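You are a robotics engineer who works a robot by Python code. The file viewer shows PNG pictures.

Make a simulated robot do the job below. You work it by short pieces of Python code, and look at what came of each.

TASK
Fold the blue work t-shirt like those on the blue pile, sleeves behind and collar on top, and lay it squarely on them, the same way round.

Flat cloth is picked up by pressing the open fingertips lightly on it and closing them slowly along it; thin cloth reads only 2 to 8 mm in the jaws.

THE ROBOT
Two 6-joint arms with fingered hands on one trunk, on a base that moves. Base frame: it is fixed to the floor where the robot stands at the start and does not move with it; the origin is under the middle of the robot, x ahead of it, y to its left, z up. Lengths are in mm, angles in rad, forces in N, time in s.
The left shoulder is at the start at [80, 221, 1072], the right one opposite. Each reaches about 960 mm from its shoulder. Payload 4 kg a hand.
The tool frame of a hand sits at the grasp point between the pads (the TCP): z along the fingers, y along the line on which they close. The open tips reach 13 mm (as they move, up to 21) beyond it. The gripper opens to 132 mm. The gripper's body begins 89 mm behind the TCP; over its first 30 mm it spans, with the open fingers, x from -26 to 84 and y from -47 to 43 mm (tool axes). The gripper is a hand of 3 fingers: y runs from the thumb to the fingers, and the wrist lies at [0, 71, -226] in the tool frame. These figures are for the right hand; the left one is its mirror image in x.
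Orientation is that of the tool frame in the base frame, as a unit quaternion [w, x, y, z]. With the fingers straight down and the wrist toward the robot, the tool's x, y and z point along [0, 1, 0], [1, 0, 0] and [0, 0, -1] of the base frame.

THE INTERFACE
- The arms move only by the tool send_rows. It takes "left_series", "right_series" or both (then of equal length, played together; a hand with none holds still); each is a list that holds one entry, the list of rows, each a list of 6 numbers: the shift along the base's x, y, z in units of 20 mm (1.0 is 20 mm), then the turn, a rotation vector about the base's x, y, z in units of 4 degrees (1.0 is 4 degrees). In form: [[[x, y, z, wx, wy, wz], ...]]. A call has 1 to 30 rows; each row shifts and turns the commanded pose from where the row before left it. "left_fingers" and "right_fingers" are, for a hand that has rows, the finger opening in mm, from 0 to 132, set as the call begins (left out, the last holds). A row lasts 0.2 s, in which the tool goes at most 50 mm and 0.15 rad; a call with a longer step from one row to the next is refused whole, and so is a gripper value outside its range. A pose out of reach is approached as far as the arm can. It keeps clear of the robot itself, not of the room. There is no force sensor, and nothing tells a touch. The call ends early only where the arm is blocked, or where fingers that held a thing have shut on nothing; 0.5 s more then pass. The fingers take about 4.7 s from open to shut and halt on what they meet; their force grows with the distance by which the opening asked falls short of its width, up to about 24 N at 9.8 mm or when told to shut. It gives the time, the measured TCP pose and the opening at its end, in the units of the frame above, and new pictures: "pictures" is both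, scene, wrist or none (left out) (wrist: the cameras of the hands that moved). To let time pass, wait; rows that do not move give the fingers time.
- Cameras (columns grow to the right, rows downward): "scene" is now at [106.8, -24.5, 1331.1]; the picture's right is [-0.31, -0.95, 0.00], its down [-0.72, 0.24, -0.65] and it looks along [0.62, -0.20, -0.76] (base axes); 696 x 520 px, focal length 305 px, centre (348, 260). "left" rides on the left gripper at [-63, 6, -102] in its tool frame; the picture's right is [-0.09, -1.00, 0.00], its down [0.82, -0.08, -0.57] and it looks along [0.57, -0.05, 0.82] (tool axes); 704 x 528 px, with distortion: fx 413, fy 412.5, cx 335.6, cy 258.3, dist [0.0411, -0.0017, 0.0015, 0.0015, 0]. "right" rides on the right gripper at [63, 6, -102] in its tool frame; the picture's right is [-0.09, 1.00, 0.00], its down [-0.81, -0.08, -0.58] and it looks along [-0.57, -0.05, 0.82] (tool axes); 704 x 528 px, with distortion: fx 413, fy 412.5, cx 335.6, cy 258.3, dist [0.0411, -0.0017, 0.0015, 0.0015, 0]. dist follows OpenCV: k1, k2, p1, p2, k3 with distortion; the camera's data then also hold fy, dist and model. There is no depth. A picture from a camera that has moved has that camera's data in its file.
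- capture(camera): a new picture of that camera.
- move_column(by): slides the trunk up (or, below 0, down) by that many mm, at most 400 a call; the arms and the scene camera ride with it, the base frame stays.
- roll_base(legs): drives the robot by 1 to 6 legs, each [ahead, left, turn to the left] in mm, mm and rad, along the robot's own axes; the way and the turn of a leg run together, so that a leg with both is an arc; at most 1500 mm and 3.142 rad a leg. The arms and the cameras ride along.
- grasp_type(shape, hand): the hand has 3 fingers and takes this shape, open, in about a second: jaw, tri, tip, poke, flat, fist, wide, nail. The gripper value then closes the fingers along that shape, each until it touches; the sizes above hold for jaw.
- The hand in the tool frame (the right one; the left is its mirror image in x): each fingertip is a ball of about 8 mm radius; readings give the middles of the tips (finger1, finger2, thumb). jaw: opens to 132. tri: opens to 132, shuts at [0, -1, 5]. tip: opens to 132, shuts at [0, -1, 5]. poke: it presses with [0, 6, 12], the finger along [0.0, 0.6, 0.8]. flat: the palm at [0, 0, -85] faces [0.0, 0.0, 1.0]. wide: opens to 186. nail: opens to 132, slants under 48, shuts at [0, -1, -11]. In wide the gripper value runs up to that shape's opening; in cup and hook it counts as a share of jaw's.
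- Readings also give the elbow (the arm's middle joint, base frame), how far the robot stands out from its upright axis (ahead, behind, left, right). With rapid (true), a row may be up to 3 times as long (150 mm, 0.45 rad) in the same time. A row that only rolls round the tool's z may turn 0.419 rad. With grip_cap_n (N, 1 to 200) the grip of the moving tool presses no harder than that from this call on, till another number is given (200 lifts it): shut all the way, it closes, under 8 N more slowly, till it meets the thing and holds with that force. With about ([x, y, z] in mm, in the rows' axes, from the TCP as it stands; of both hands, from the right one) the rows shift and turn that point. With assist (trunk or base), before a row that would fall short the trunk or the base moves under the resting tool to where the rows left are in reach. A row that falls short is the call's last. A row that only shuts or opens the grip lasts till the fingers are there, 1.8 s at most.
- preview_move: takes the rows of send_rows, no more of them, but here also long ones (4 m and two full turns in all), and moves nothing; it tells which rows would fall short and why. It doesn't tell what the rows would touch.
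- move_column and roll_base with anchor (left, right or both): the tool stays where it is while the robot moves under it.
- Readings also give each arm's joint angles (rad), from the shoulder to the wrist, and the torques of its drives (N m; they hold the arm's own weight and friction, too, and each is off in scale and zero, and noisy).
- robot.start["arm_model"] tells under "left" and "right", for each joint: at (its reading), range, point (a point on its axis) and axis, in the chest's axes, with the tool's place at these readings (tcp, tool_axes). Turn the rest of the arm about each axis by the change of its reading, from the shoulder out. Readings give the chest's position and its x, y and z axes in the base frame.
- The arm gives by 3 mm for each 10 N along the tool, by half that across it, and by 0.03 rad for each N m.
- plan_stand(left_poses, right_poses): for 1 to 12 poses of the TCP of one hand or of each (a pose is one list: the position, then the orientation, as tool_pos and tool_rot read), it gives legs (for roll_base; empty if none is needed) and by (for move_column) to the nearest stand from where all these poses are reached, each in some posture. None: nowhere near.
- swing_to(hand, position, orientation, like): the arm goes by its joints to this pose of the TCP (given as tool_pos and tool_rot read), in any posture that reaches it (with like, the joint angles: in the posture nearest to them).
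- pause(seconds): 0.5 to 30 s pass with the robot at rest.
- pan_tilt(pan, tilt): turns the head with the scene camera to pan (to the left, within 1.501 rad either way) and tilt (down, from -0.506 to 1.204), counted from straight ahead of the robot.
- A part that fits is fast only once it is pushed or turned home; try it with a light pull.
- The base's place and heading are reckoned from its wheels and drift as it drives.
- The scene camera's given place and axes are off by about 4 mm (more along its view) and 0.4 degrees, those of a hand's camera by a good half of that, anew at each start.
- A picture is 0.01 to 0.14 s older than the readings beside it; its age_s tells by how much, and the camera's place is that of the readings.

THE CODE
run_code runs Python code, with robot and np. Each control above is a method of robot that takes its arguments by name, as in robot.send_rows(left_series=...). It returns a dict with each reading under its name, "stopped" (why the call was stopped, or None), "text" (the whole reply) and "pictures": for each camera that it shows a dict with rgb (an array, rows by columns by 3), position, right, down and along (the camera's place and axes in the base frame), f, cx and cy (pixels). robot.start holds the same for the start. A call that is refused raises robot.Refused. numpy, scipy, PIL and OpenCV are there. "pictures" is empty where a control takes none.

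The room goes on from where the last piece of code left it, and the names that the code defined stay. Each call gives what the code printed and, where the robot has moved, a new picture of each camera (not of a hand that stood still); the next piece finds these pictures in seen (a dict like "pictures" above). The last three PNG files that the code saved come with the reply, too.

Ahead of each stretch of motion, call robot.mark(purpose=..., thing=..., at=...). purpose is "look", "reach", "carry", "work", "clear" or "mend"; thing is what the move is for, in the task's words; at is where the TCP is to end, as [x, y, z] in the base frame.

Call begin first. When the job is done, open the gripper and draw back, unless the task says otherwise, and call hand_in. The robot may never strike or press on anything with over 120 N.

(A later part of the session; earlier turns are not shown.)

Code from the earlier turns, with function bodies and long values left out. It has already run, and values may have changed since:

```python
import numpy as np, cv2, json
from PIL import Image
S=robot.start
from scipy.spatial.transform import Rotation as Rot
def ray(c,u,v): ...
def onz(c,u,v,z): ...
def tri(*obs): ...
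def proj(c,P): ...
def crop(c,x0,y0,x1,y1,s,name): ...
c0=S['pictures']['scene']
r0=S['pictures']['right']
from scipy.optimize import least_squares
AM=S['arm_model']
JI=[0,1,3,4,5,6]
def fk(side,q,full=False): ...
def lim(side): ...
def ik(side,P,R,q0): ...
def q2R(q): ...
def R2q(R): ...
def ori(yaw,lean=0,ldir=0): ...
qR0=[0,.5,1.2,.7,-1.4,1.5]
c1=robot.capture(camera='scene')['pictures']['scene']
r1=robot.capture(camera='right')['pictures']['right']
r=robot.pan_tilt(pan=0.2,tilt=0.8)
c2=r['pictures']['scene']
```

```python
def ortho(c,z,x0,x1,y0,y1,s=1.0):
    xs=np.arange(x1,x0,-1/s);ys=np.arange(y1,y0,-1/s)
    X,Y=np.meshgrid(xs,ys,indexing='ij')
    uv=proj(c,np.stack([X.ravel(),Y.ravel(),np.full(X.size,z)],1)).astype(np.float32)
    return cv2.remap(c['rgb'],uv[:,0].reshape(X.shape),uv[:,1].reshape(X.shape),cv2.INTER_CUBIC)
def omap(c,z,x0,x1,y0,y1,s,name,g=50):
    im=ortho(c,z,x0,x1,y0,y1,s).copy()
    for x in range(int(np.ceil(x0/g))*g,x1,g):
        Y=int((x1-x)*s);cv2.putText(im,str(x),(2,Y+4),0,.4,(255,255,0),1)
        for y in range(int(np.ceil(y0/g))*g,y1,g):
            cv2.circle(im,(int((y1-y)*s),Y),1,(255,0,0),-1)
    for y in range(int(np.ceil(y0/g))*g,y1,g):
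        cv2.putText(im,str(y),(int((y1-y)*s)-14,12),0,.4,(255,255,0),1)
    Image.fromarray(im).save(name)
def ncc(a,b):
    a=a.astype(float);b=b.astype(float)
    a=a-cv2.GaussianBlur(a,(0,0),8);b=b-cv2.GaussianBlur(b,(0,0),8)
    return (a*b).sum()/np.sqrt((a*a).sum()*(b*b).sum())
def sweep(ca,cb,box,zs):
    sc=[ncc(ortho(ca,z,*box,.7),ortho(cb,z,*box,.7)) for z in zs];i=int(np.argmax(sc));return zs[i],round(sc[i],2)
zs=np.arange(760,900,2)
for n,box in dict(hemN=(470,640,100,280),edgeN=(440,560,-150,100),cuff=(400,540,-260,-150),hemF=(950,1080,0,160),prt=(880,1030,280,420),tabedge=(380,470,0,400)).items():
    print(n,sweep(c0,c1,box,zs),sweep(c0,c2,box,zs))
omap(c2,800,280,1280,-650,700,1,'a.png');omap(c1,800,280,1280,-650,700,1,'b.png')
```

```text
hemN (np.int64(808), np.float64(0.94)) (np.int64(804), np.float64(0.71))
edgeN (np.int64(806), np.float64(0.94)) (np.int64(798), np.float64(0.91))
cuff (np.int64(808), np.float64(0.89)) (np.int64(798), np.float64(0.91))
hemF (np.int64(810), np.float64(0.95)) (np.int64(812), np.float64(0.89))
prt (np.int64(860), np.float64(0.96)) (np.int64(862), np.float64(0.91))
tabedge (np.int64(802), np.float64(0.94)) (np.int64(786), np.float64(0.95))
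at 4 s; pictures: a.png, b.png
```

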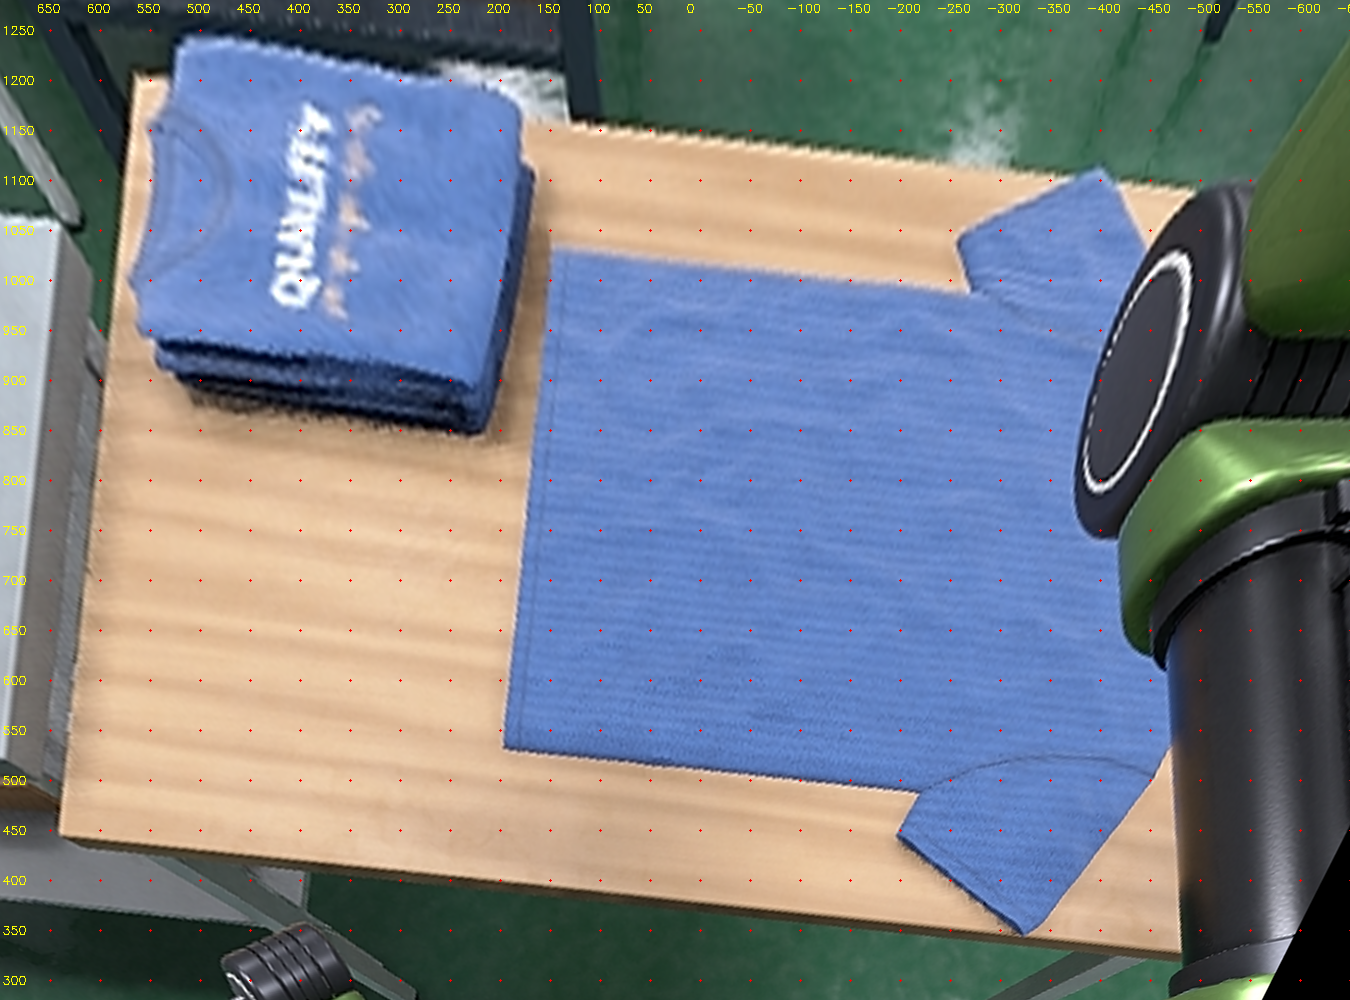

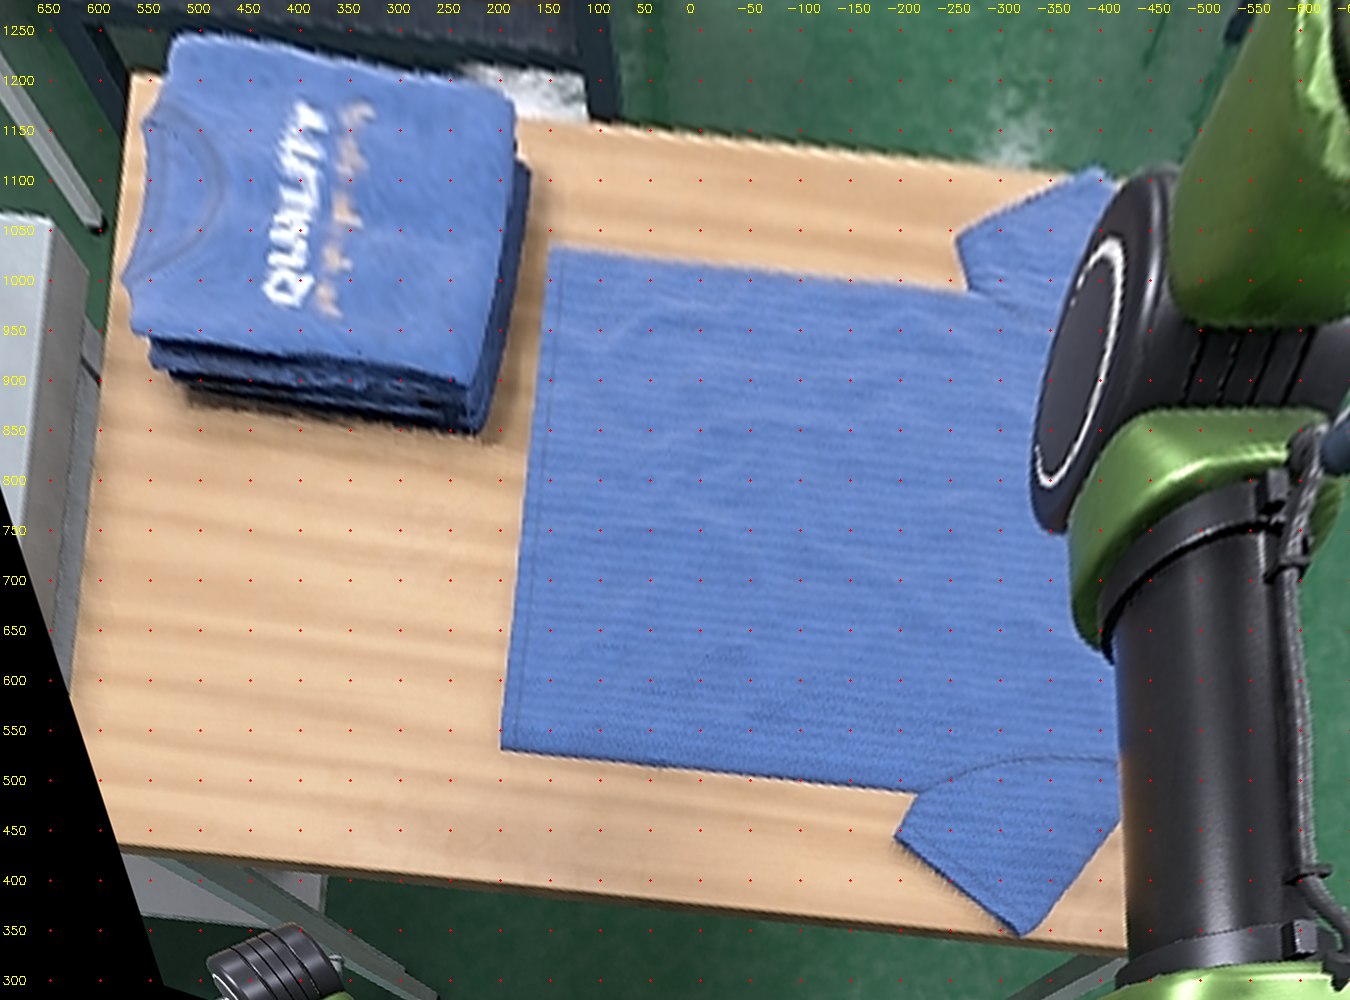

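```python
from scipy.interpolate import CubicSpline, PchipInterpolator
from scipy.spatial.transform import Slerp, RotationSpline
st=r
CMD={s:(np.array(st[s+'_tool_pos'],float),q2R(st[s+'_tool_rot'])) for s in('left','right')}
def upd(r):
    global st
    st=r;return r
def sync(*sides):
    for s in sides or ('left','right'): CMD[s]=(np.array(st[s+'_tool_pos'],float),q2R(st[s+'_tool_rot']))
def qnow(s): return np.array([st[s+'_joint angles'][i] for i in JI])
def chest(): return np.array(st['chest position'],float),np.array(st['chest axes'],float).T
def path(s,wps,n,ease=True,start=None,ts=None):
    P0,R0=start or CMD[s]
    Ps=np.array([P0]+[np.array(w[0],float) for w in wps]);Rs=[R0]
    for w in wps: Rs.append(w[1] if len(w)>1 and w[1] is not None else Rs[-1])
    Rr=Rot.from_matrix(np.array(Rs))
    if ts is None:
        d=np.maximum(np.linalg.norm(np.diff(Ps,axis=0),axis=1),250*(Rr[1:]*Rr[:-1].inv()).magnitude())+1e-3
        ts=np.r_[0,np.cumsum(d)]
    ts=np.array(ts,float);ts=ts/ts[-1]
    t=np.arange(1,n+1)/n
    if ease: t=0.45*t+0.55*(0.5-0.5*np.cos(np.pi*t))
    t=np.clip(t,0,1)
    f=PchipInterpolator(ts,Ps) ;g=Slerp(ts,Rr)
    return [(f(x),g(x).as_matrix()) for x in t]
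def torows(s,poses):
    P,R=CMD[s];rows=[]
    for p,q in poses:
        rows.append([float(x) for x in np.r_[(p-P)/20,Rot.from_matrix(q@R.T).as_rotvec()/np.radians(4)]]);P,R=p,q
    return rows
def check(s,poses,ch=None,q=None,every=3,show=True):
    C,A=ch or chest();q=qnow(s) if q is None else q;out=[]
    for i,(p,R) in enumerate(poses):
        q,e=ik(s,A.T@(p-C),A.T@R,q);pts=[A@x+C for x in fk(s,q,True)[2]];out.append((q,e,pts))
        if show and (i%every==0 or i==len(poses)-1 or e>2): print(s[0],i,p.round(),q.round(2),'err %.1f'%e,'elb',pts[2].round(),'wr',pts[4].round())
    return out
def brief(r):
    print('t',r['time'],'stopped',r['stopped'])
    for s in('left','right'):
        print(' ',s,r[s+'_tool_pos'],'dev',(np.array(r[s+'_tool_pos'])-CMD[s][0]).round(1),'rot dev %.3f'%Rot.from_matrix(q2R(r[s+'_tool_rot'])@CMD[s][1].T).magnitude(),'w',r[s+'_grip_width'],r[s+'_fingertips'],'\n     q',r[s+'_joint angles'],'tau',r[s+'_joint torques'])
def go(L=None,R=None,lf=None,rf=None,pics=None,prev=False,quiet=False,**kw):
    a={}
    if L: a['left_series']=[torows('left',L)]
    if R: a['right_series']=[torows('right',R)]
    if prev:
        for k,v in a.items():
            v=np.array(v[0]);print(k,'max step',(np.linalg.norm(v[:,:3],axis=1).max()*20).round(1),(np.linalg.norm(v[:,3:],axis=1).max()*np.radians(4)).round(3))
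        print(robot.preview_move(**a)['text']);return
    if lf is not None:a['left_fingers']=lf
    if rf is not None:a['right_fingers']=rf
    if pics:a['pictures']=pics
    r=upd(robot.send_rows(**a,**kw))
    if L:CMD['left']=L[-1]
    if R:CMD['right']=R[-1]
    if not quiet or r['stopped']: brief(r)
    if r['stopped']: print(r['text']);raise RuntimeError('stopped')
    return r
Lp=path('left',[([315,395,850],ori(55,25,15)),([420,290,950],ori(84,15,0)),([540,160,930],ori(84))],18)
check('left',Lp,every=2);go(L=Lp,prev=True)
C,A=chest()
qr,e=ik('right',A.T@(np.array([385,-322,930])-C),A.T@ori(-96),[-.4,0,2,.8,-1.6,1.2]);print(qr,e,[(A@x+C).round() for x in fk('right',qr,True)[2]])
for t in np.linspace(0,1,8):
    p,_,pts=fk('right',qnow('right')*(1-t)+qr*t,True);print((A@p+C).round(),(A@pts[2]+C).round())
```

```text
l 0 [283. 429. 704.] [ 0.61 -0.37  2.26 -0.45 -2.   -0.6 ] err 0.0 elb [ -3. 163. 860.] wr [274. 355. 928.]
l 1 [284. 428. 718.] [ 0.66 -0.38  2.29 -0.39 -2.01 -0.57] err 13.7 elb [ -2. 157. 860.] wr [263. 363. 937.]
l 2 [285. 426. 736.] [ 0.72 -0.4   2.32 -0.31 -2.01 -0.53] err 32.5 elb [ -3. 148. 862.] wr [248. 368. 945.]
l 3 [288. 423. 755.] [ 0.76 -0.43  2.36 -0.21 -2.01 -0.45] err 53.7 elb [ -7. 138. 865.] wr [234. 368. 953.]
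l 4 [293. 418. 777.] [ 0.79 -0.46  2.41 -0.09 -2.01 -0.32] err 75.4 elb [-12. 127. 869.] wr [221. 363. 961.]
l 5 [299. 412. 801.] [ 0.79 -0.49  2.46  0.05 -2.01 -0.13] err 95.3 elb [-20. 120. 874.] wr [213. 353. 971.]
l 6 [307. 404. 826.] [ 0.75 -0.51  2.51  0.21 -2.01  0.12] err 110.6 elb [-28. 119. 876.] wr [210. 342. 985.]
l 7 [316. 394. 852.] [ 0.71 -0.5   2.56  0.38 -2.01  0.39] err 119.7 elb [-31. 125. 876.] wr [ 211.  333. 1003.]
l 8 [333. 377. 883.] [ 0.6  -0.43  2.57  0.5  -2.01  0.71] err 133.6 elb [-21. 151. 866.] wr [ 234.  327. 1016.]
l 9 [361. 350. 915.] [ 0.49 -0.32  2.57  0.66 -2.01  1.08] err 140.0 elb [  8. 183. 855.] wr [ 265.  319. 1039.]
l 10 [392. 319. 941.] [ 0.41 -0.18  2.57  0.81 -2.01  1.44] err 133.3 elb [ 52. 209. 847.] wr [ 293.  313. 1069.]
l 11 [420. 290. 950.] [ 0.37 -0.04  2.51  0.95 -2.01  1.73] err 113.7 elb [103. 230. 846.] wr [ 328.  316. 1092.]
l 12 [446. 263. 950.] [ 0.28  0.06  2.42  0.95 -2.01  1.85] err 110.3 elb [138. 237. 850.] wr [ 368.  303. 1098.]
l 13 [470. 237. 948.] [ 0.2   0.15  2.33  0.95 -2.01  1.94] err 105.8 elb [172. 240. 857.] wr [ 408.  288. 1103.]
l 14 [492. 214. 945.] [ 0.14  0.23  2.23  0.95 -2.01  2.01] err 99.9 elb [202. 238. 866.] wr [ 446.  271. 1107.]
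l 15 [511. 192. 941.] [ 0.08  0.3   2.13  0.94 -2.01  2.06] err 92.9 elb [228. 233. 876.] wr [ 480.  255. 1110.]
l 16 [527. 174. 935.] [ 0.04  0.36  2.03  0.93 -2.01  2.08] err 85.5 elb [248. 228. 885.] wr [ 508.  239. 1110.]
l 17 [540. 160. 930.] [ 0.01  0.41  1.96  0.91 -2.01  2.1 ] err 78.5 elb [264. 223. 893.] wr [ 531.  226. 1110.]
left_series max step 50.5 0.172
left hand would fall short: row 2, 3, 4, 5, 6, 7, 8, 9, 10, 11, 12, 13, 14, 15, 16, 17, 18 (row 2: joint 5 at its end (1 is at the shoulder); short by 11.0 mm and 0.07 rad; the last pose is in reach with the trunk moved by 200.0 mm; with assist the robot looks for a place from which the rows are in reach)
left fingertips at the last pose, as now bent (base frame): [[559.0, 233.0, 926.0], [535.0, 235.0, 926.0], [531.0, 86.0, 927.0]]
[ 0.42065409 -0.06826614  2.46270541  0.90632405 -2.00713     1.94055199] 140.0961505530024 [array([  80., -221., 1326.]), array([  80., -221., 1223.]), array([  91., -226.,  846.]), array([ 185., -268.,  900.]), array([ 329., -332., 1071.]), array([ 357., -290., 1023.])]
[ 258. -220. 1280.] [ 455. -220. 1185.]
[ 168. -280. 1333.] [ 439. -242. 1109.]
[ 184. -334. 1447.] [ 407. -260. 1038.]
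[ 321. -372. 1514.] [ 360. -272.  975.]
[ 504. -383. 1449.] [ 302. -275.  922.]
[ 615. -362. 1255.] [ 235. -269.  882.]
[ 579. -315. 1022.] [ 163. -252.  856.]
[ 412. -268.  859.] [  91. -226.  846.]
at 4 s; pictures: scene
```

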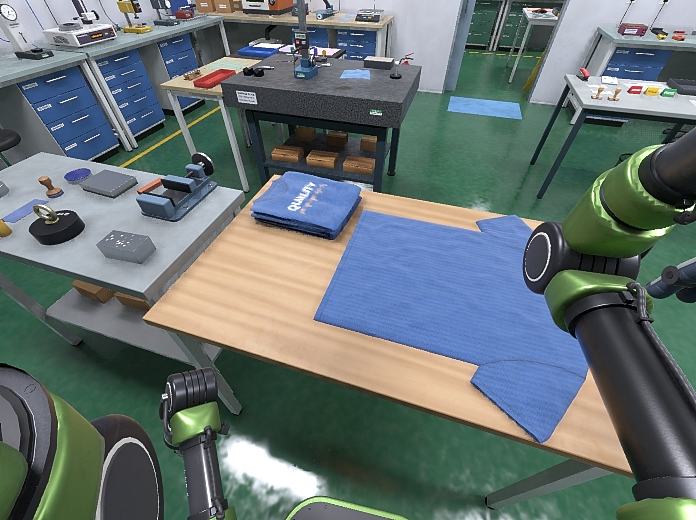

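```python
def ikm(side,P,R):
    sg=1 if side=='right' else -1
    best=None
    for q0 in ([0,.5,1.2,.6*sg,-1.4,1.8*sg],[0,0,2,.6*sg,-1.4,2.4*sg]):
        q,e=ik(side,P,R,q0)
        if best is None or e<best[1]:best=(q,e)
        if e<.5:break
    return best
for dz in (400,500,600,700):
  s=''
  for yaw,lean in ((-90,-20),(-90,0),(-90,20),(-90,40),(-125,0),(-150,-15),(-150,0),(-150,25)):
    ok=[d for d in range(100,920,40) if (lambda q,e:e<1 and q[2]>.25 and q[4]>-1.97)(*ikm('right',np.array([78+d,-260,-dz]),ori(yaw,lean)))]
    s+=' (%d,%d):%s'%(yaw,lean,(ok[0],ok[-1]) if ok else None)
  print(dz,s)
```

```text
400  (-90,-20):None (-90,0):(620, 660) (-90,20):(460, 740) (-90,40):(260, 820) (-125,0):(340, 700) (-150,-15):(380, 660) (-150,0):(300, 740) (-150,25):(300, 820)
500  (-90,-20):(540, 540) (-90,0):(500, 620) (-90,20):(220, 700) (-90,40):(220, 740) (-125,0):(140, 700) (-150,-15):(100, 660) (-150,0):(100, 700) (-150,25):(180, 780)
600  (-90,-20):(420, 500) (-90,0):(180, 580) (-90,20):(140, 660) (-90,40):(180, 700) (-125,0):(100, 620) (-150,-15):(100, 580) (-150,0):(100, 660) (-150,25):(140, 700)
700  (-90,-20):(100, 420) (-90,0):(100, 500) (-90,20):(100, 580) (-90,40):(140, 620) (-125,0):(100, 540) (-150,-15):(100, 540) (-150,0):(100, 580) (-150,25):(140, 620)
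at 4 s; pictures: none, as the robot has not moved
```

```python
def jpath(s,qs,n,ch=None):
    C,A=ch or chest();qs=np.array(qs)
    d=np.r_[0,np.cumsum(np.abs(np.diff(qs,axis=0)).max(1))];f=PchipInterpolator(d/d[-1],qs)
    t=np.arange(1,n+1)/n;t=np.clip(0.45*t+0.55*(0.5-0.5*np.cos(np.pi*t)),0,1)
    out=[]
    for x in t:
        p,R=fk(s,f(x));out.append((A@p+C,A@R))
    return out
C,A=chest();C2=C+[0,0,140]
def ikw(s,P,R,ch=None):
    C,A=ch or chest();return ikm(s,A.T@(np.array(P,float)-C),A.T@R)
ql,e=ikw('left',[545,165,930],ori(119),(C2,A));print(ql.round(2),e)
for p,R in jpath('left',[qnow('left'),ql],10,(C2,A)): print(p.round(),R[:,2].round(2),R[:,1].round(2))
for P,R in (([385,-322,930],ori(-126)),([385,-322,815],ori(-126,0)),([300,-310,850],ori(-126,10)),([560,-330,1010],ori(-126,0)),([720,-350,830],ori(-126,0)),([700,-350,830],ori(-126,-15))):
    qr,e=ikw('right',P,R,(C2,A));print(P,qr.round(2),round(e,1),[(A@x+C2).round() for x in fk('right',qr,True)[2]][2])
```

```text
[-0.58 -0.15  2.12 -0.32 -1.09 -3.  ] 268.880228150666
[311. 409. 833.] [ 0.4   0.24 -0.88] [ 0.9  -0.26  0.34]
[346. 376. 833.] [ 0.45  0.1  -0.89] [ 0.79 -0.52  0.34]
[379. 331. 834.] [ 0.43 -0.08 -0.9 ] [ 0.53 -0.78  0.32]
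[404. 278. 837.] [ 0.34 -0.22 -0.91] [ 0.15 -0.95  0.28]
[419. 226. 840.] [ 0.21 -0.27 -0.94] [-0.3  -0.93  0.2 ]
[429. 179. 845.] [ 0.11 -0.23 -0.97] [-0.68 -0.72  0.1 ]
[439. 138. 852.] [ 0.07 -0.12 -0.99] [-0.92 -0.4  -0.02]
[449. 101. 861.] [ 0.11 -0.02 -0.99] [-0.99 -0.06 -0.11]
[457.  69. 871.] [ 0.19  0.05 -0.98] [-0.96  0.21 -0.17]
[463.  44. 881.] [ 0.26  0.09 -0.96] [-0.9   0.38 -0.21]
[385, -322, 930] [ 0.54 -0.08  2.28  0.78 -1.99  2.06] 0.0 [  87. -225.  986.]
[385, -322, 815] [ 0.54 -0.19  2.03  0.7  -1.72  1.81] 0.0 [  52. -204.  987.]
[300, -310, 850] [ 0.81 -0.47  2.31  0.83 -1.78  1.55] 0.0 [ -15. -121. 1012.]
[560, -330, 1010] [ 0.36  0.42  1.88  0.74 -1.97  2.25] 0.0 [ 256. -288. 1036.]
[720, -350, 830] [ 0.3   0.77  0.72  0.68 -1.3   1.77] 0.0 [ 356. -307. 1120.]
[700, -350, 830] [ 0.28  1.04  0.21  0.61 -1.28  1.8 ] 7.8 [ 409. -317. 1205.]
at 4 s; pictures: none, as the robot has not moved
```

```python
def ikm(side,P,R):
    best=None
    for q0 in ([0,.5,1.2,.6,-1.4,1.8],[0,0,2,.6,-1.4,2.4],[0,0,2,.8,-1.4,1.0]):
        q,e=ik(side,P,R,q0)
        if best is None or e<best[1]:best=(q,e)
        if e<.5:break
    return best
ql,e=ikw('left',[545,165,930],ori(119),(C2,A));print(ql.round(2),e)
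for p,R in jpath('left',[qnow('left'),ql],10,(C2,A)): print(p.round(),R[:,2].round(2),R[:,1].round(2))
```

```text
[ 0.01  0.23  1.91  0.61 -1.72  2.29] 7.75390960536946e-13
[311. 434. 838.] [ 0.39  0.39 -0.83] [0.9  0.02 0.43]
[351. 438. 847.] [ 0.45  0.46 -0.77] [0.82 0.15 0.56]
[395. 436. 859.] [ 0.47  0.52 -0.71] [0.67 0.31 0.68]
[437. 424. 870.] [ 0.46  0.57 -0.68] [0.46 0.51 0.73]
[475. 398. 879.] [ 0.41  0.57 -0.71] [0.22 0.69 0.68]
[505. 358. 885.] [ 0.33  0.52 -0.79] [-0.    0.84  0.55]
[527. 306. 893.] [ 0.24  0.4  -0.88] [-0.19  0.91  0.36]
[539. 250. 904.] [ 0.15  0.25 -0.96] [-0.33  0.93  0.19]
[544. 201. 917.] [ 0.06  0.11 -0.99] [-0.42  0.9   0.07]
[545. 165. 930.] [ 0.  0. -1.] [-0.48  0.87  0.  ]
at 4 s; pictures: none, as the robot has not moved
```

```python
robot.mark(purpose="reach",thing="near hem corner of the blue t-shirt",at=[545,165,930])
upd(robot.move_column(by=140));sync()
ql,e=ikw('left',[545,165,930],ori(119))
Lp=jpath('left',[qnow('left'),ql],16)
n=len(Lp)
Lp=[(p+np.array([0,0,65*np.sin(np.pi*((i+1)/n)**0.8)]),R) for i,(p,R) in enumerate(Lp)]
o=check('left',Lp,every=2)
lowest=[min((p+R@np.array(t))[2] for t in([0,-75,5],[0,75,5])) for p,R in Lp];print(np.round(lowest))
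go(L=Lp,prev=True)
```

```text
l 0 [299. 431. 857.] [ 0.56 -0.37  2.28 -0.47 -1.98 -0.54] err 0.0 elb [ -3. 168. 999.] wr [ 281.  346. 1077.]
l 2 [346. 437. 893.] [ 0.51 -0.3   2.3  -0.37 -2.01 -0.28] err 6.2 elb [ 16. 185. 993.] wr [ 301.  344. 1102.]
l 3 [373. 437. 908.] [ 0.48 -0.26  2.3  -0.3  -2.01 -0.1 ] err 9.1 elb [ 29. 194. 990.] wr [ 315.  342. 1112.]
l 4 [400. 435. 921.] [ 0.43 -0.21  2.28 -0.22 -2.01  0.11] err 10.2 elb [ 45. 204. 988.] wr [ 333.  338. 1120.]
l 5 [427. 428. 931.] [ 0.39 -0.15  2.26 -0.13 -2.01  0.35] err 9.5 elb [ 64. 214. 986.] wr [ 353.  332. 1129.]
l 6 [453. 416. 938.] [ 0.34 -0.09  2.23 -0.04 -2.01  0.6 ] err 7.0 elb [ 85. 222. 986.] wr [ 376.  326. 1139.]
l 7 [475. 398. 942.] [ 0.3  -0.02  2.2   0.06 -2.01  0.85] err 2.5 elb [108. 229. 987.] wr [ 399.  318. 1149.]
l 8 [495. 374. 942.] [ 0.25  0.03  2.16  0.16 -1.99  1.11] err 0.0 elb [129. 233. 989.] wr [ 420.  308. 1156.]
l 10 [525. 312. 939.] [ 0.16  0.12  2.08  0.33 -1.91  1.57] err 0.0 elb [161. 234. 994.] wr [ 457.  282. 1163.]
l 12 [540. 244. 935.] [ 0.09  0.18  2.    0.47 -1.83  1.95] err 0.0 elb [ 184.  230. 1000.] wr [ 485.  256. 1165.]
l 14 [545. 186. 933.] [ 0.03  0.22  1.94  0.58 -1.75  2.21] err 0.0 elb [ 198.  225. 1004.] wr [ 505.  235. 1160.]
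l 15 [545. 165. 930.] [ 0.01  0.22  1.91  0.61 -1.72  2.29] err 0.0 elb [ 201.  222. 1005.] wr [ 511.  227. 1156.]
[823. 837. 848. 858. 866. 874. 880. 887. 893. 899. 905. 911. 917. 922.
 925. 925.]
left_series max step 36.0 0.196
left hand would fall short: row 3, 4, 5, 6, 7, 8 (row 3: joint 5 at its end (1 is at the shoulder); short by 21.0 mm and 0.087 rad; another posture of the arm reaches the last pose; with assist the robot looks for a place from which the rows are in reach)
left fingertips at the last pose, as now bent (base frame): [[519.0, 236.0, 926.0], [498.0, 224.0, 926.0], [580.0, 100.0, 927.0]]
at 6 s; pictures: scene, right, left
```

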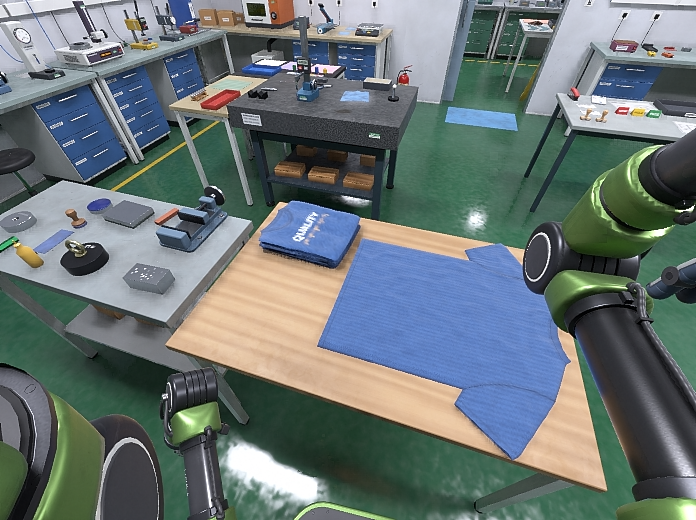

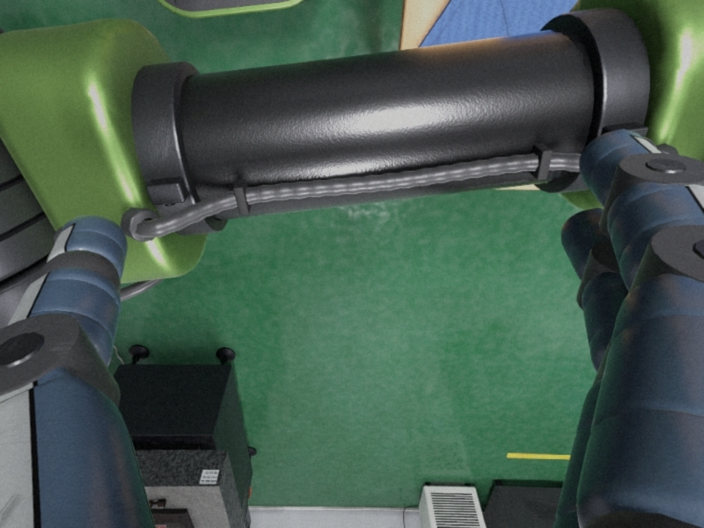

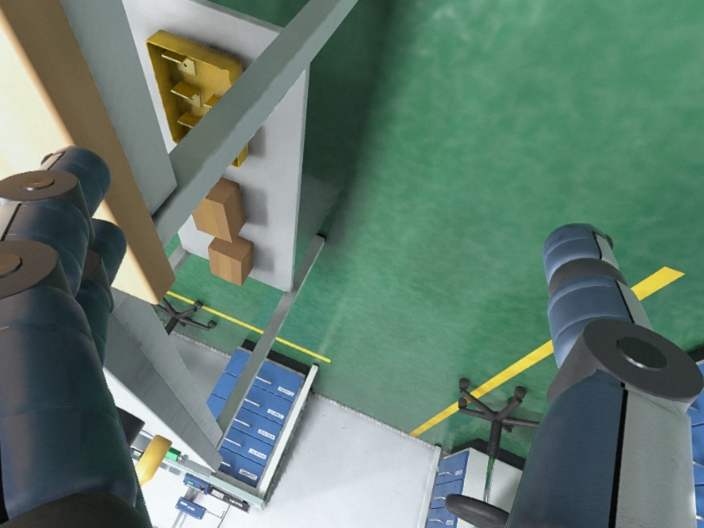

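```python
c3=seen['scene'];l3=seen['left']
q0=qnow('left');qm=0.6*q0+0.4*ql;qm[4]+=0.2
Lp=jpath('left',[q0,qm,ql],24)
lowest=[min((p+R@np.array(t))[2] for t in([0,-75,5],[0,75,5])) for p,R in Lp];print(np.round(lowest));print([int(p[0]) for p,R in Lp])
pv=robot.preview_move(left_series=[torows('left',Lp)]);print(pv['text'])
rw=np.array(torows('left',Lp));print(np.linalg.norm(rw[:,3:],axis=1).max()*np.radians(4))
if 'would fall short' not in pv['text']:
    r=go(L=Lp,lf=46,pics='both');l4=r['pictures']['left']
```

```text
[802. 802. 803. 804. 807. 811. 815. 820. 826. 830. 835. 840. 845. 851.
 858. 865. 873. 881. 889. 897. 905. 913. 919. 925.]
[296, 313, 333, 354, 377, 401, 424, 445, 465, 481, 495, 508, 520, 530, 539, 545, 550, 553, 554, 553, 552, 550, 547, 545]
every row is in reach
left fingertips at the last pose, as now bent (base frame): [[519.0, 236.0, 926.0], [498.0, 224.0, 926.0], [580.0, 100.0, 927.0]]
0.14313804508792538
t 11.9 stopped None
  left [544.5, 165.0, 930.2] dev [-0.5 -0.   0.2] rot dev 0.006 w 46.8 [[-12.4, 31.1, 5.1], [11.1, 30.8, 4.8], [-0.4, -32.1, 3.5]] 
     q [0.014, 0.223, 0.0, 1.918, 0.611, -1.73, 2.295] tau [-0.14, 12.66, 0.91, 8.09, 0.52, 0.33, -0.17]
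  right [259.5, -220.4, 1419.0] dev [-0.2 -0.1  0.6] rot dev 0.000 w 131.9 [[12.6, 74.1, 4.8], [-12.1, 74.4, 5.4], [-0.4, -74.2, 4.1]] 
     q [-0.002, 1.374, 0.0, 2.262, -0.002, 1.95, 0.002] tau [-1.03, 16.46, -0.91, -3.33, -0.09, -0.36, 0.17]
at 12 s; pictures: scene, left
```

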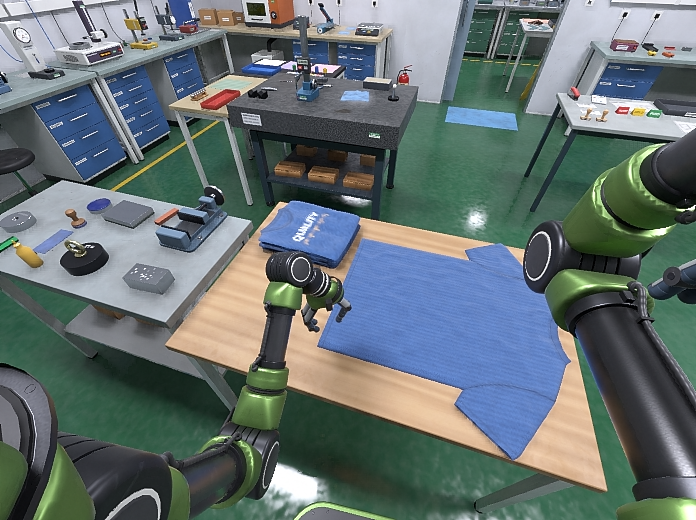

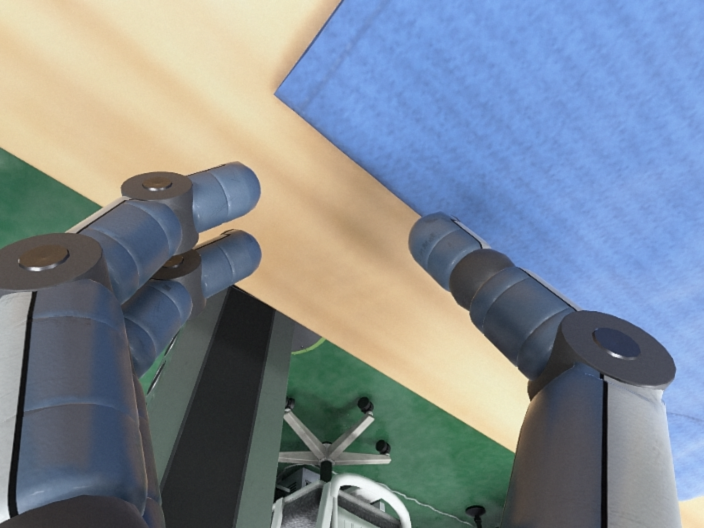

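```python
for u,v in ((365,410),(383,452),(290,408),(475,515)): print('chair',onz(l4,u,v,0).round())
print(tri((l4,275,94),(c0,177.3,304.7),(c1,204.5,338.3),(c2,314.3,319.5)))
for z in (798,802,806,810): print(onz(l4,275,94,z).round(1),onz(c1,204.5,338.3,z).round(1),onz(c2,314.3,319.5,z).round(1))
qr,e=ikw('right',[390,-322,915],ori(-126));print(qr,e)
robot.mark(purpose="reach",thing="near sleeve of the blue t-shirt",at=[390,-322,915])
try:
    r=upd(robot.swing_to(hand='right',position=[390,-322,915],orientation=[float(x) for x in R2q(ori(-126))],like=[qr[0],qr[1],0,*qr[2:]]))
    CMD['right']=(np.array([390.,-322,915]),ori(-126));brief(r)
except robot.Refused as ex: print('refused',ex)
```

```text
chair [-570. -738.    0.]
chair [-772. -989.    0.]
chair [-735. -479.    0.]
chair [ -958. -1743.     0.]
(array([532.09707482, 196.17144649, 800.89131656]), [0.5, 2.5, 1.1, 3.4])
[531.8 196.  798. ] [534.1 198.3 798. ] [533.2 193.4 798. ]
[532.9 196.1 802. ] [531.6 197.  802. ] [530.8 192.4 802. ]
[534.  196.1 806. ] [529.1 195.7 806. ] [528.4 191.3 806. ]
[535.2 196.2 810. ] [526.7 194.4 810. ] [525.9 190.3 810. ]
[ 0.53489034 -0.09237137  2.24215585  0.75952318 -1.94788527  2.02909243] 5.648335811439931e-12
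t 20.2 stopped None
  left [543.4, 165.0, 930.9] dev [-1.6 -0.   0.9] rot dev 0.006 w 46.8 [[-12.4, 31.1, 5.1], [11.1, 30.8, 4.8], [-0.4, -32.1, 3.5]] 
     q [0.014, 0.222, 0.0, 1.918, 0.611, -1.731, 2.295] tau [-0.51, 13.23, 0.94, 7.65, 0.46, 0.42, -0.12]
  right [389.8, -322.2, 914.7] dev [-0.2 -0.2 -0.3] rot dev 0.006 w 131.9 [[12.6, 74.1, 4.8], [-12.1, 74.4, 5.4], [-0.4, -74.2, 4.1]] 
     q [0.536, -0.096, 0.0, 2.248, 0.757, -1.944, 2.028] tau [-1.42, 6.31, -1.3, 6.86, 0.23, 0.25, 0.18]
at 20 s; pictures: scene, right
```

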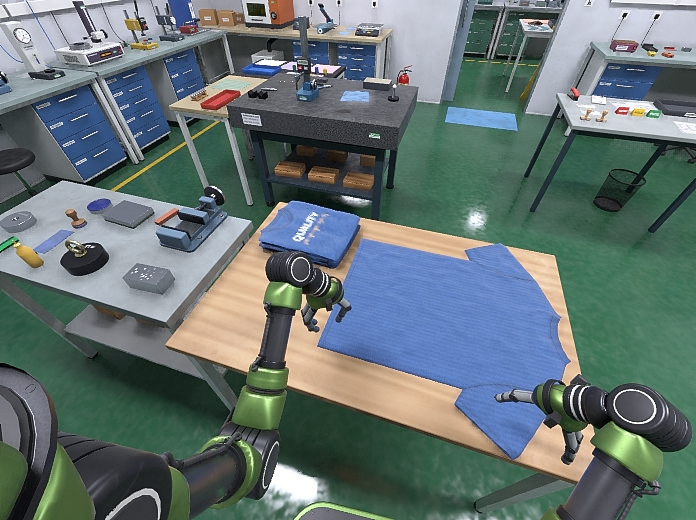

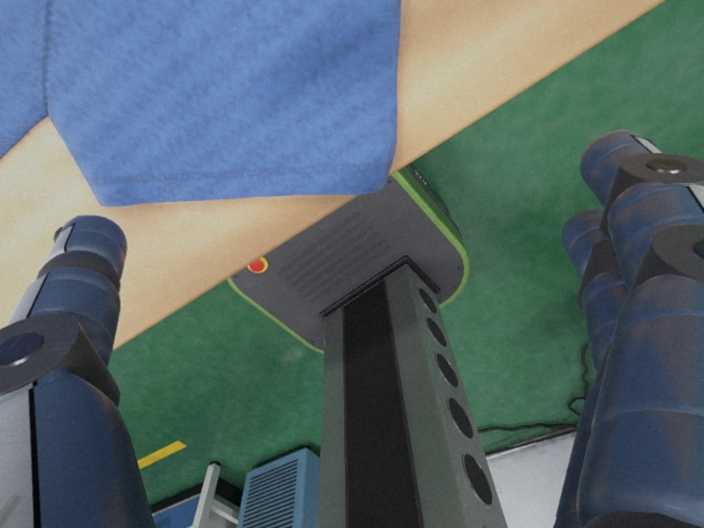

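```python
c4=seen['scene'];r4=seen['right']
def vplane(c,a,b):
    o,d1=ray(c,*a);_,d2=ray(c,*b);n=np.cross(d1,d2);n/=np.linalg.norm(n);return n,o
for c,a,b in ((r4,(326,318),(318,527)),(r4,(406,265),(460,527)),(r4,(344,310),(346,527)),(r4,(385,282),(420,527)),(l4,(232,288),(165,490)),(l4,(275,312),(246,527)),(l4,(291,320),(272,527))):
    o,d1=ray(c,*a);_,d2=ray(c,*b);print(o.round(),np.degrees(np.arctan2(d1[1],d1[0])).round(1),np.degrees(np.arctan2(d2[1],d2[0])).round(1),[onz(c,*a,z).round()[:2] for z in (150,200,250,300)])
print('estop',tri((r4,257,264),(c0,287,519)))
print('tip',tri((r4,384,187),(c4,514,459),(c2,542,443.5)))
print('cuff',tri((r4,102,204),(c4,454.5,404.5),(c2,470.5,381.5),(c0,374.5,289.5)))
print('pit',tri((r4,49,117),(c4,463.5,389),(c0,376.5,271)))
omap(c4,803,280,1280,-650,700,1,'a.png')
```

```text
[ 437. -364. 1016.] 136.3 136.1 [array([-151.,  198.]), array([-117.,  165.]), array([-83., 133.]), array([-49., 101.])]
[ 437. -364. 1016.] 154.4 153.4 [array([-151.,  -82.]), array([-117.,  -99.]), array([ -83., -115.]), array([ -49., -131.])]
[ 437. -364. 1016.] 140.0 139.6 [array([-162.,  140.]), array([-128.,  110.]), array([-93.,  81.]), array([-58.,  52.])]
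[ 437. -364. 1016.] 149.2 148.7 [array([-159.,   -8.]), array([-125.,  -28.]), array([-90., -49.]), array([-56., -69.])]
[ 598.  200. 1032.] -167.4 -167.3 [array([-165.,   29.]), array([-122.,   39.]), array([-79.,  49.]), array([-35.,  58.])]
[ 598.  200. 1032.] -158.0 -156.7 [array([-176., -112.]), array([-132.,  -95.]), array([-88., -77.]), array([-44., -59.])]
[ 598.  200. 1032.] -154.7 -153.6 [array([-177., -167.]), array([-133., -146.]), array([ -89., -125.]), array([ -45., -104.])]
estop (array([157.78451975, 123.54913101, 276.59268006]), [3.9, 3.9])
tip (array([ 344.21819328, -321.38933937,  808.93050904]), [4.1, 1.8, 2.6])
cuff (array([ 440.59400252, -194.36965893,  806.4500732 ]), [2.7, 1.2, 1.4, 2.6])
pit (array([ 484.34036563, -217.55536652,  806.26035652]), [1.1, 2.4, 2.4])
at 20 s; pictures: a.png
```

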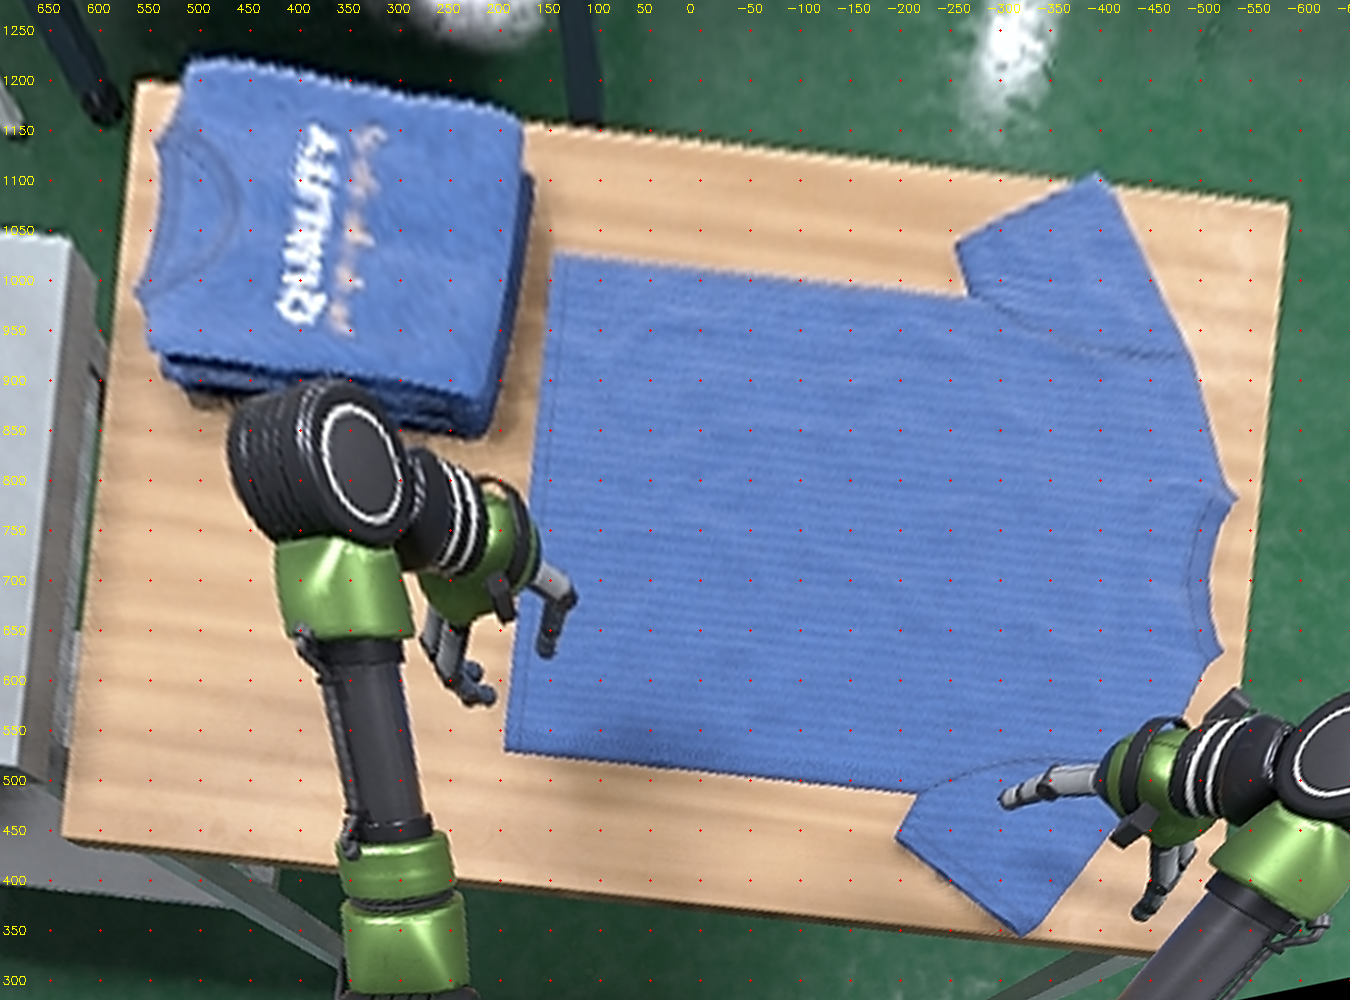

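```python
TH=np.radians(-5.95)
EU=np.array([np.cos(TH),np.sin(TH),0]);EV=np.array([-np.sin(TH),np.cos(TH),0]);EZ=np.array([0,0,1.])
H0=np.array([779.,171.,0])
def W(s,t,z): return H0-EV*s+EU*t+EZ*z
def ST(p): p=np.array(p,float)-H0;return np.round([-p@EV,p@EU,p[2]],1)
def O(yaw,lean=0,ldir=0): return ori(yaw+np.degrees(TH),lean,ldir+np.degrees(TH))
print(ST([532,196,803]),ST([344,-322,806]),ST([441,-194,806]),ST([484,-217,806]))
gL=W(40,-226,835);gR=np.array([389,-305,835.]);print(gL,ST(gR))
Lp=path('left',[(gL,O(100))],14);Rp=path('right',[(gR,ori(-127))],14)
check('left',Lp,every=7);check('right',Rp,every=7)
robot.mark(purpose="reach",thing="near hem corner and near sleeve of the blue t-shirt",at=[float(x) for x in gR])
r=go(Lp,Rp,rf=46,pics='both');l5=r['pictures']['left'];r5=r['pictures']['right']
```

```text
[ 7.000e-01 -2.483e+02  8.030e+02] [ 535.4 -381.6  806. ] [ 398.1 -298.3  806. ] [ 416.5 -253.2  806. ]
[550.07110032 154.64277253 835.        ] [ 513.9 -338.6  835. ]
l 0 [545. 165. 926.] [ 0.01  0.22  1.9   0.62 -1.72  2.27] err 0.0 elb [ 201.  222. 1005.] wr [ 512.  227. 1152.]
l 7 [548. 159. 874.] [ 0.02  0.22  1.74  0.69 -1.72  2.  ] err 0.0 elb [ 200.  222. 1005.] wr [ 531.  227. 1099.]
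l 13 [550. 155. 835.] [ 0.01  0.24  1.6   0.71 -1.74  1.79] err 0.0 elb [ 205.  222. 1007.] wr [ 545.  225. 1061.]
r 0 [ 390. -321.  912.] [ 0.53 -0.1   2.23  0.75 -1.94  2.02] err 0.0 elb [  82. -222.  985.] wr [ 348. -378. 1137.]
r 7 [ 389. -312.  868.] [ 0.51 -0.16  2.16  0.72 -1.81  1.95] err 0.0 elb [  61. -210.  986.] wr [ 347. -369. 1093.]
r 13 [ 389. -305.  835.] [ 0.49 -0.2   2.09  0.7  -1.72  1.9 ] err 0.0 elb [  49. -205.  987.] wr [ 346. -361. 1061.]
t 23.6 stopped None
  left [548.5, 154.6, 836.0] dev [-1.6 -0.   1. ] rot dev 0.006 w 46.8 [[-12.4, 31.1, 5.1], [11.1, 30.8, 4.8], [-0.4, -32.1, 3.5]] 
     q [0.009, 0.232, 0.0, 1.614, 0.705, -1.745, 1.796] tau [-0.63, 13.25, 0.92, 8.38, 0.58, 0.16, -0.12]
  right [388.9, -304.7, 835.0] dev [-0.1  0.3  0. ] rot dev 0.005 w 45.1 [[11.8, 30.6, 5.5], [-12.5, 30.2, 5.1], [0.6, -32.4, 4.1]] 
     q [0.487, -0.197, 0.0, 2.096, 0.698, -1.724, 1.897] tau [-0.54, 6.01, -1.4, 7.04, 0.4, 0.29, 0.18]
at 24 s; pictures: scene, right, left
```

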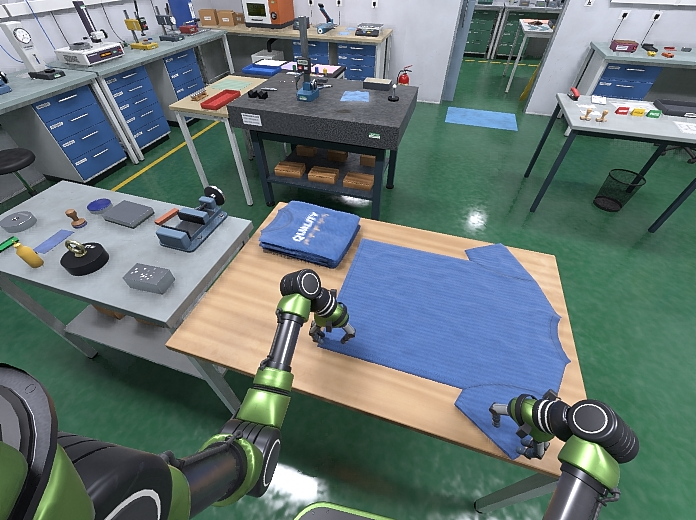

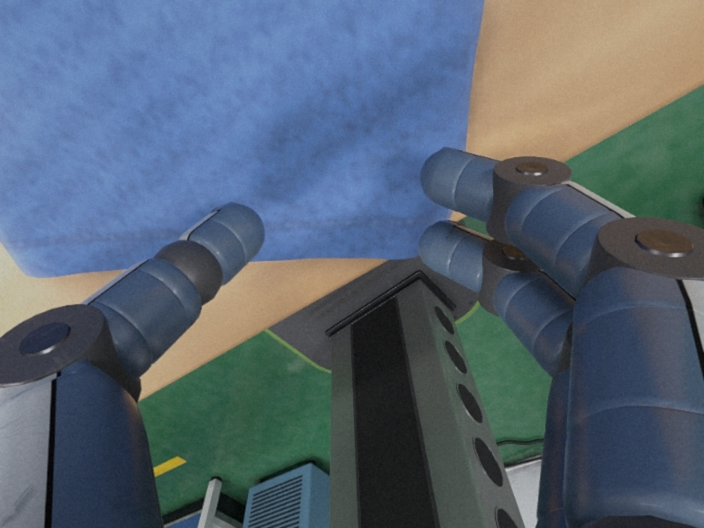

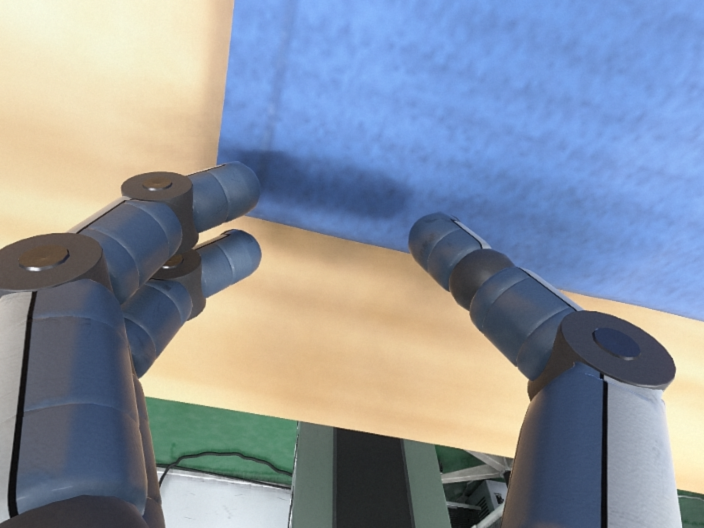

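```python
zs=np.arange(785,820,1)
def sweep2(ca,cb,box,zs,s=2):
    sc=[ncc(ortho(ca,z,*box,s),ortho(cb,z,*box,s)) for z in zs];i=int(np.argmax(sc));return int(zs[i]),round(float(sc[i]),2)
print('L cloth',sweep2(l4,l5,(560,600,100,170),zs),'L hem edge',sweep2(l4,l5,(560,590,170,210),zs),'L wood',sweep2(l4,l5,(560,600,200,240),zs),'tab edge',sweep2(l4,l5,(370,430,60,200),zs))
print('R cloth',sweep2(r4,r5,(400,440,-330,-280),zs),'R edge',sweep2(r4,r5,(385,410,-375,-340),zs), 'cuff',sweep2(r4,r5,(370,410,-290,-262),zs))
print(tri((r4,102,204),(r5,27,276)))
omap(l5,803,480,620,80,260,5,'a.png',g=20);omap(r5,805,320,470,-380,-190,5,'b.png',g=20)
for s in('left','right'):
    P,R=np.array(st[s+'_tool_pos']),q2R(st[s+'_tool_rot']);print([(P+R@np.array(t)).round(1) for t in st[s+'_fingertips']])
```

```text
L cloth (810, 0.67) L hem edge (808, 0.27) L wood (806, -0.0) tab edge (797, 0.58)
R cloth (804, 0.62) R edge (801, 0.27) cuff (807, 0.68)
(array([ 442.65721779, -195.58235058,  810.34648808]), [0.1, 0.1])
[array([558.7, 186.5, 831. ]), array([535.3, 184.6, 831.4]), array([551.1, 122.6, 832.4])]
[array([ 380.1, -336.3,  829.6]), array([ 360.8, -321.4,  829.9]), array([ 408.8, -279.1,  830.8])]
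at 24 s; pictures: a.png, b.png
```

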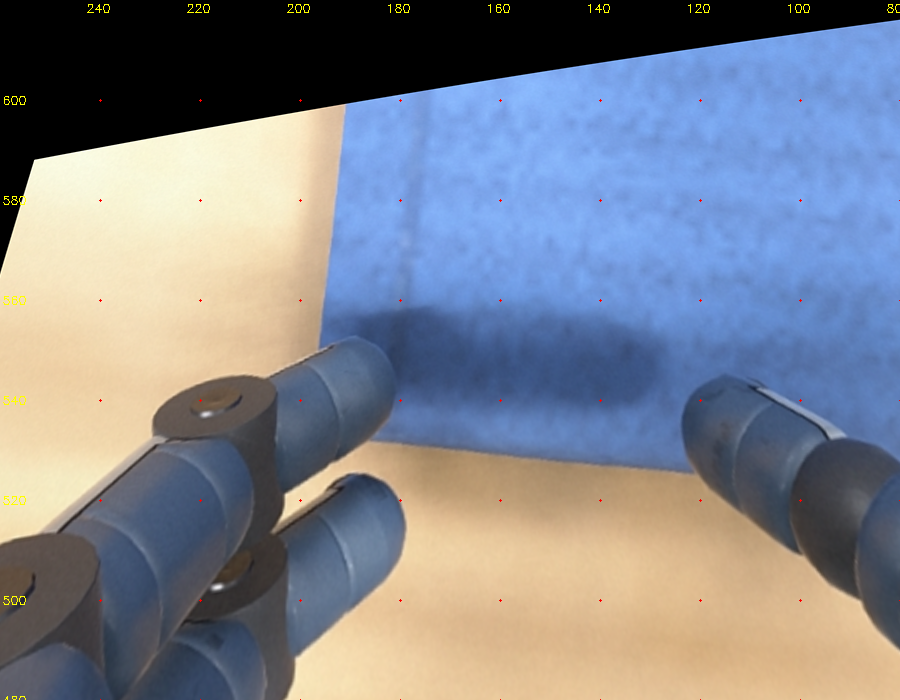

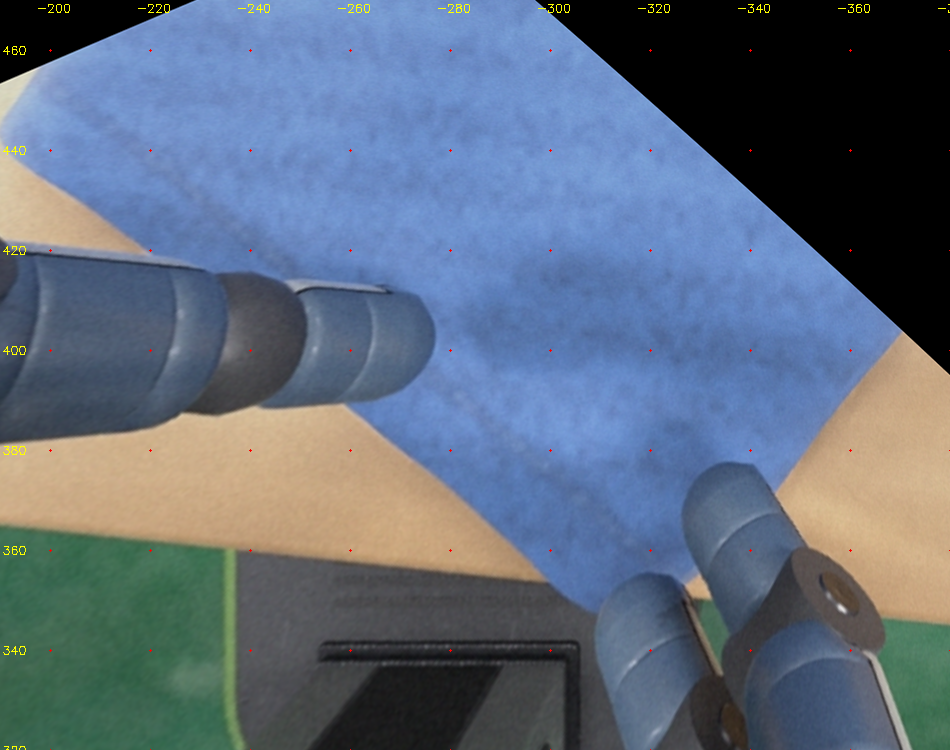

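```python
def tips(s):
    P,R=np.array(st[s+'_tool_pos']),q2R(st[s+'_tool_rot']);return np.array([(P+R@np.array(t)) for t in st[s+'_fingertips']]).round(1)
sync('left');CMD['left']=(CMD['left'][0],O(100))
Lp=path('left',[([551,154,814],O(100))],6);Rp=path('right',[([388.5,-306,814],ori(-127))],6)
r=go(Lp,Rp,pics='wrist');print(tips('left'),tips('right'))
```

```text
t 25.4 stopped None
  left [551.3, 154.6, 816.5] dev [0.3 0.6 2.5] rot dev 0.004 w 46.8 [[-12.4, 31.1, 5.1], [11.1, 30.8, 4.8], [-0.4, -32.1, 3.5]] 
     q [0.009, 0.234, 0.0, 1.553, 0.7, -1.698, 1.756] tau [-1.2, 10.6, 0.9, 5.69, 0.08, 0.38, -0.24]
  right [388.1, -305.6, 815.6] dev [-0.4  0.4  1.6] rot dev 0.003 w 45.6 [[11.8, 30.6, 5.5], [-12.5, 30.2, 5.1], [0.6, -32.4, 4.1]] 
     q [0.489, -0.208, 0.0, 2.046, 0.691, -1.674, 1.862] tau [-0.57, 4.0, -1.08, 6.03, 0.01, -0.26, 0.24]
[[561.5 186.5 811.5]
 [538.1 184.6 811.8]
 [553.9 122.6 812.9]] [[ 379.  -337.1  810.1]
 [ 359.9 -322.1  810.5]
 [ 408.2 -280.2  811.5]]
at 25 s; pictures: scene, right, left
```

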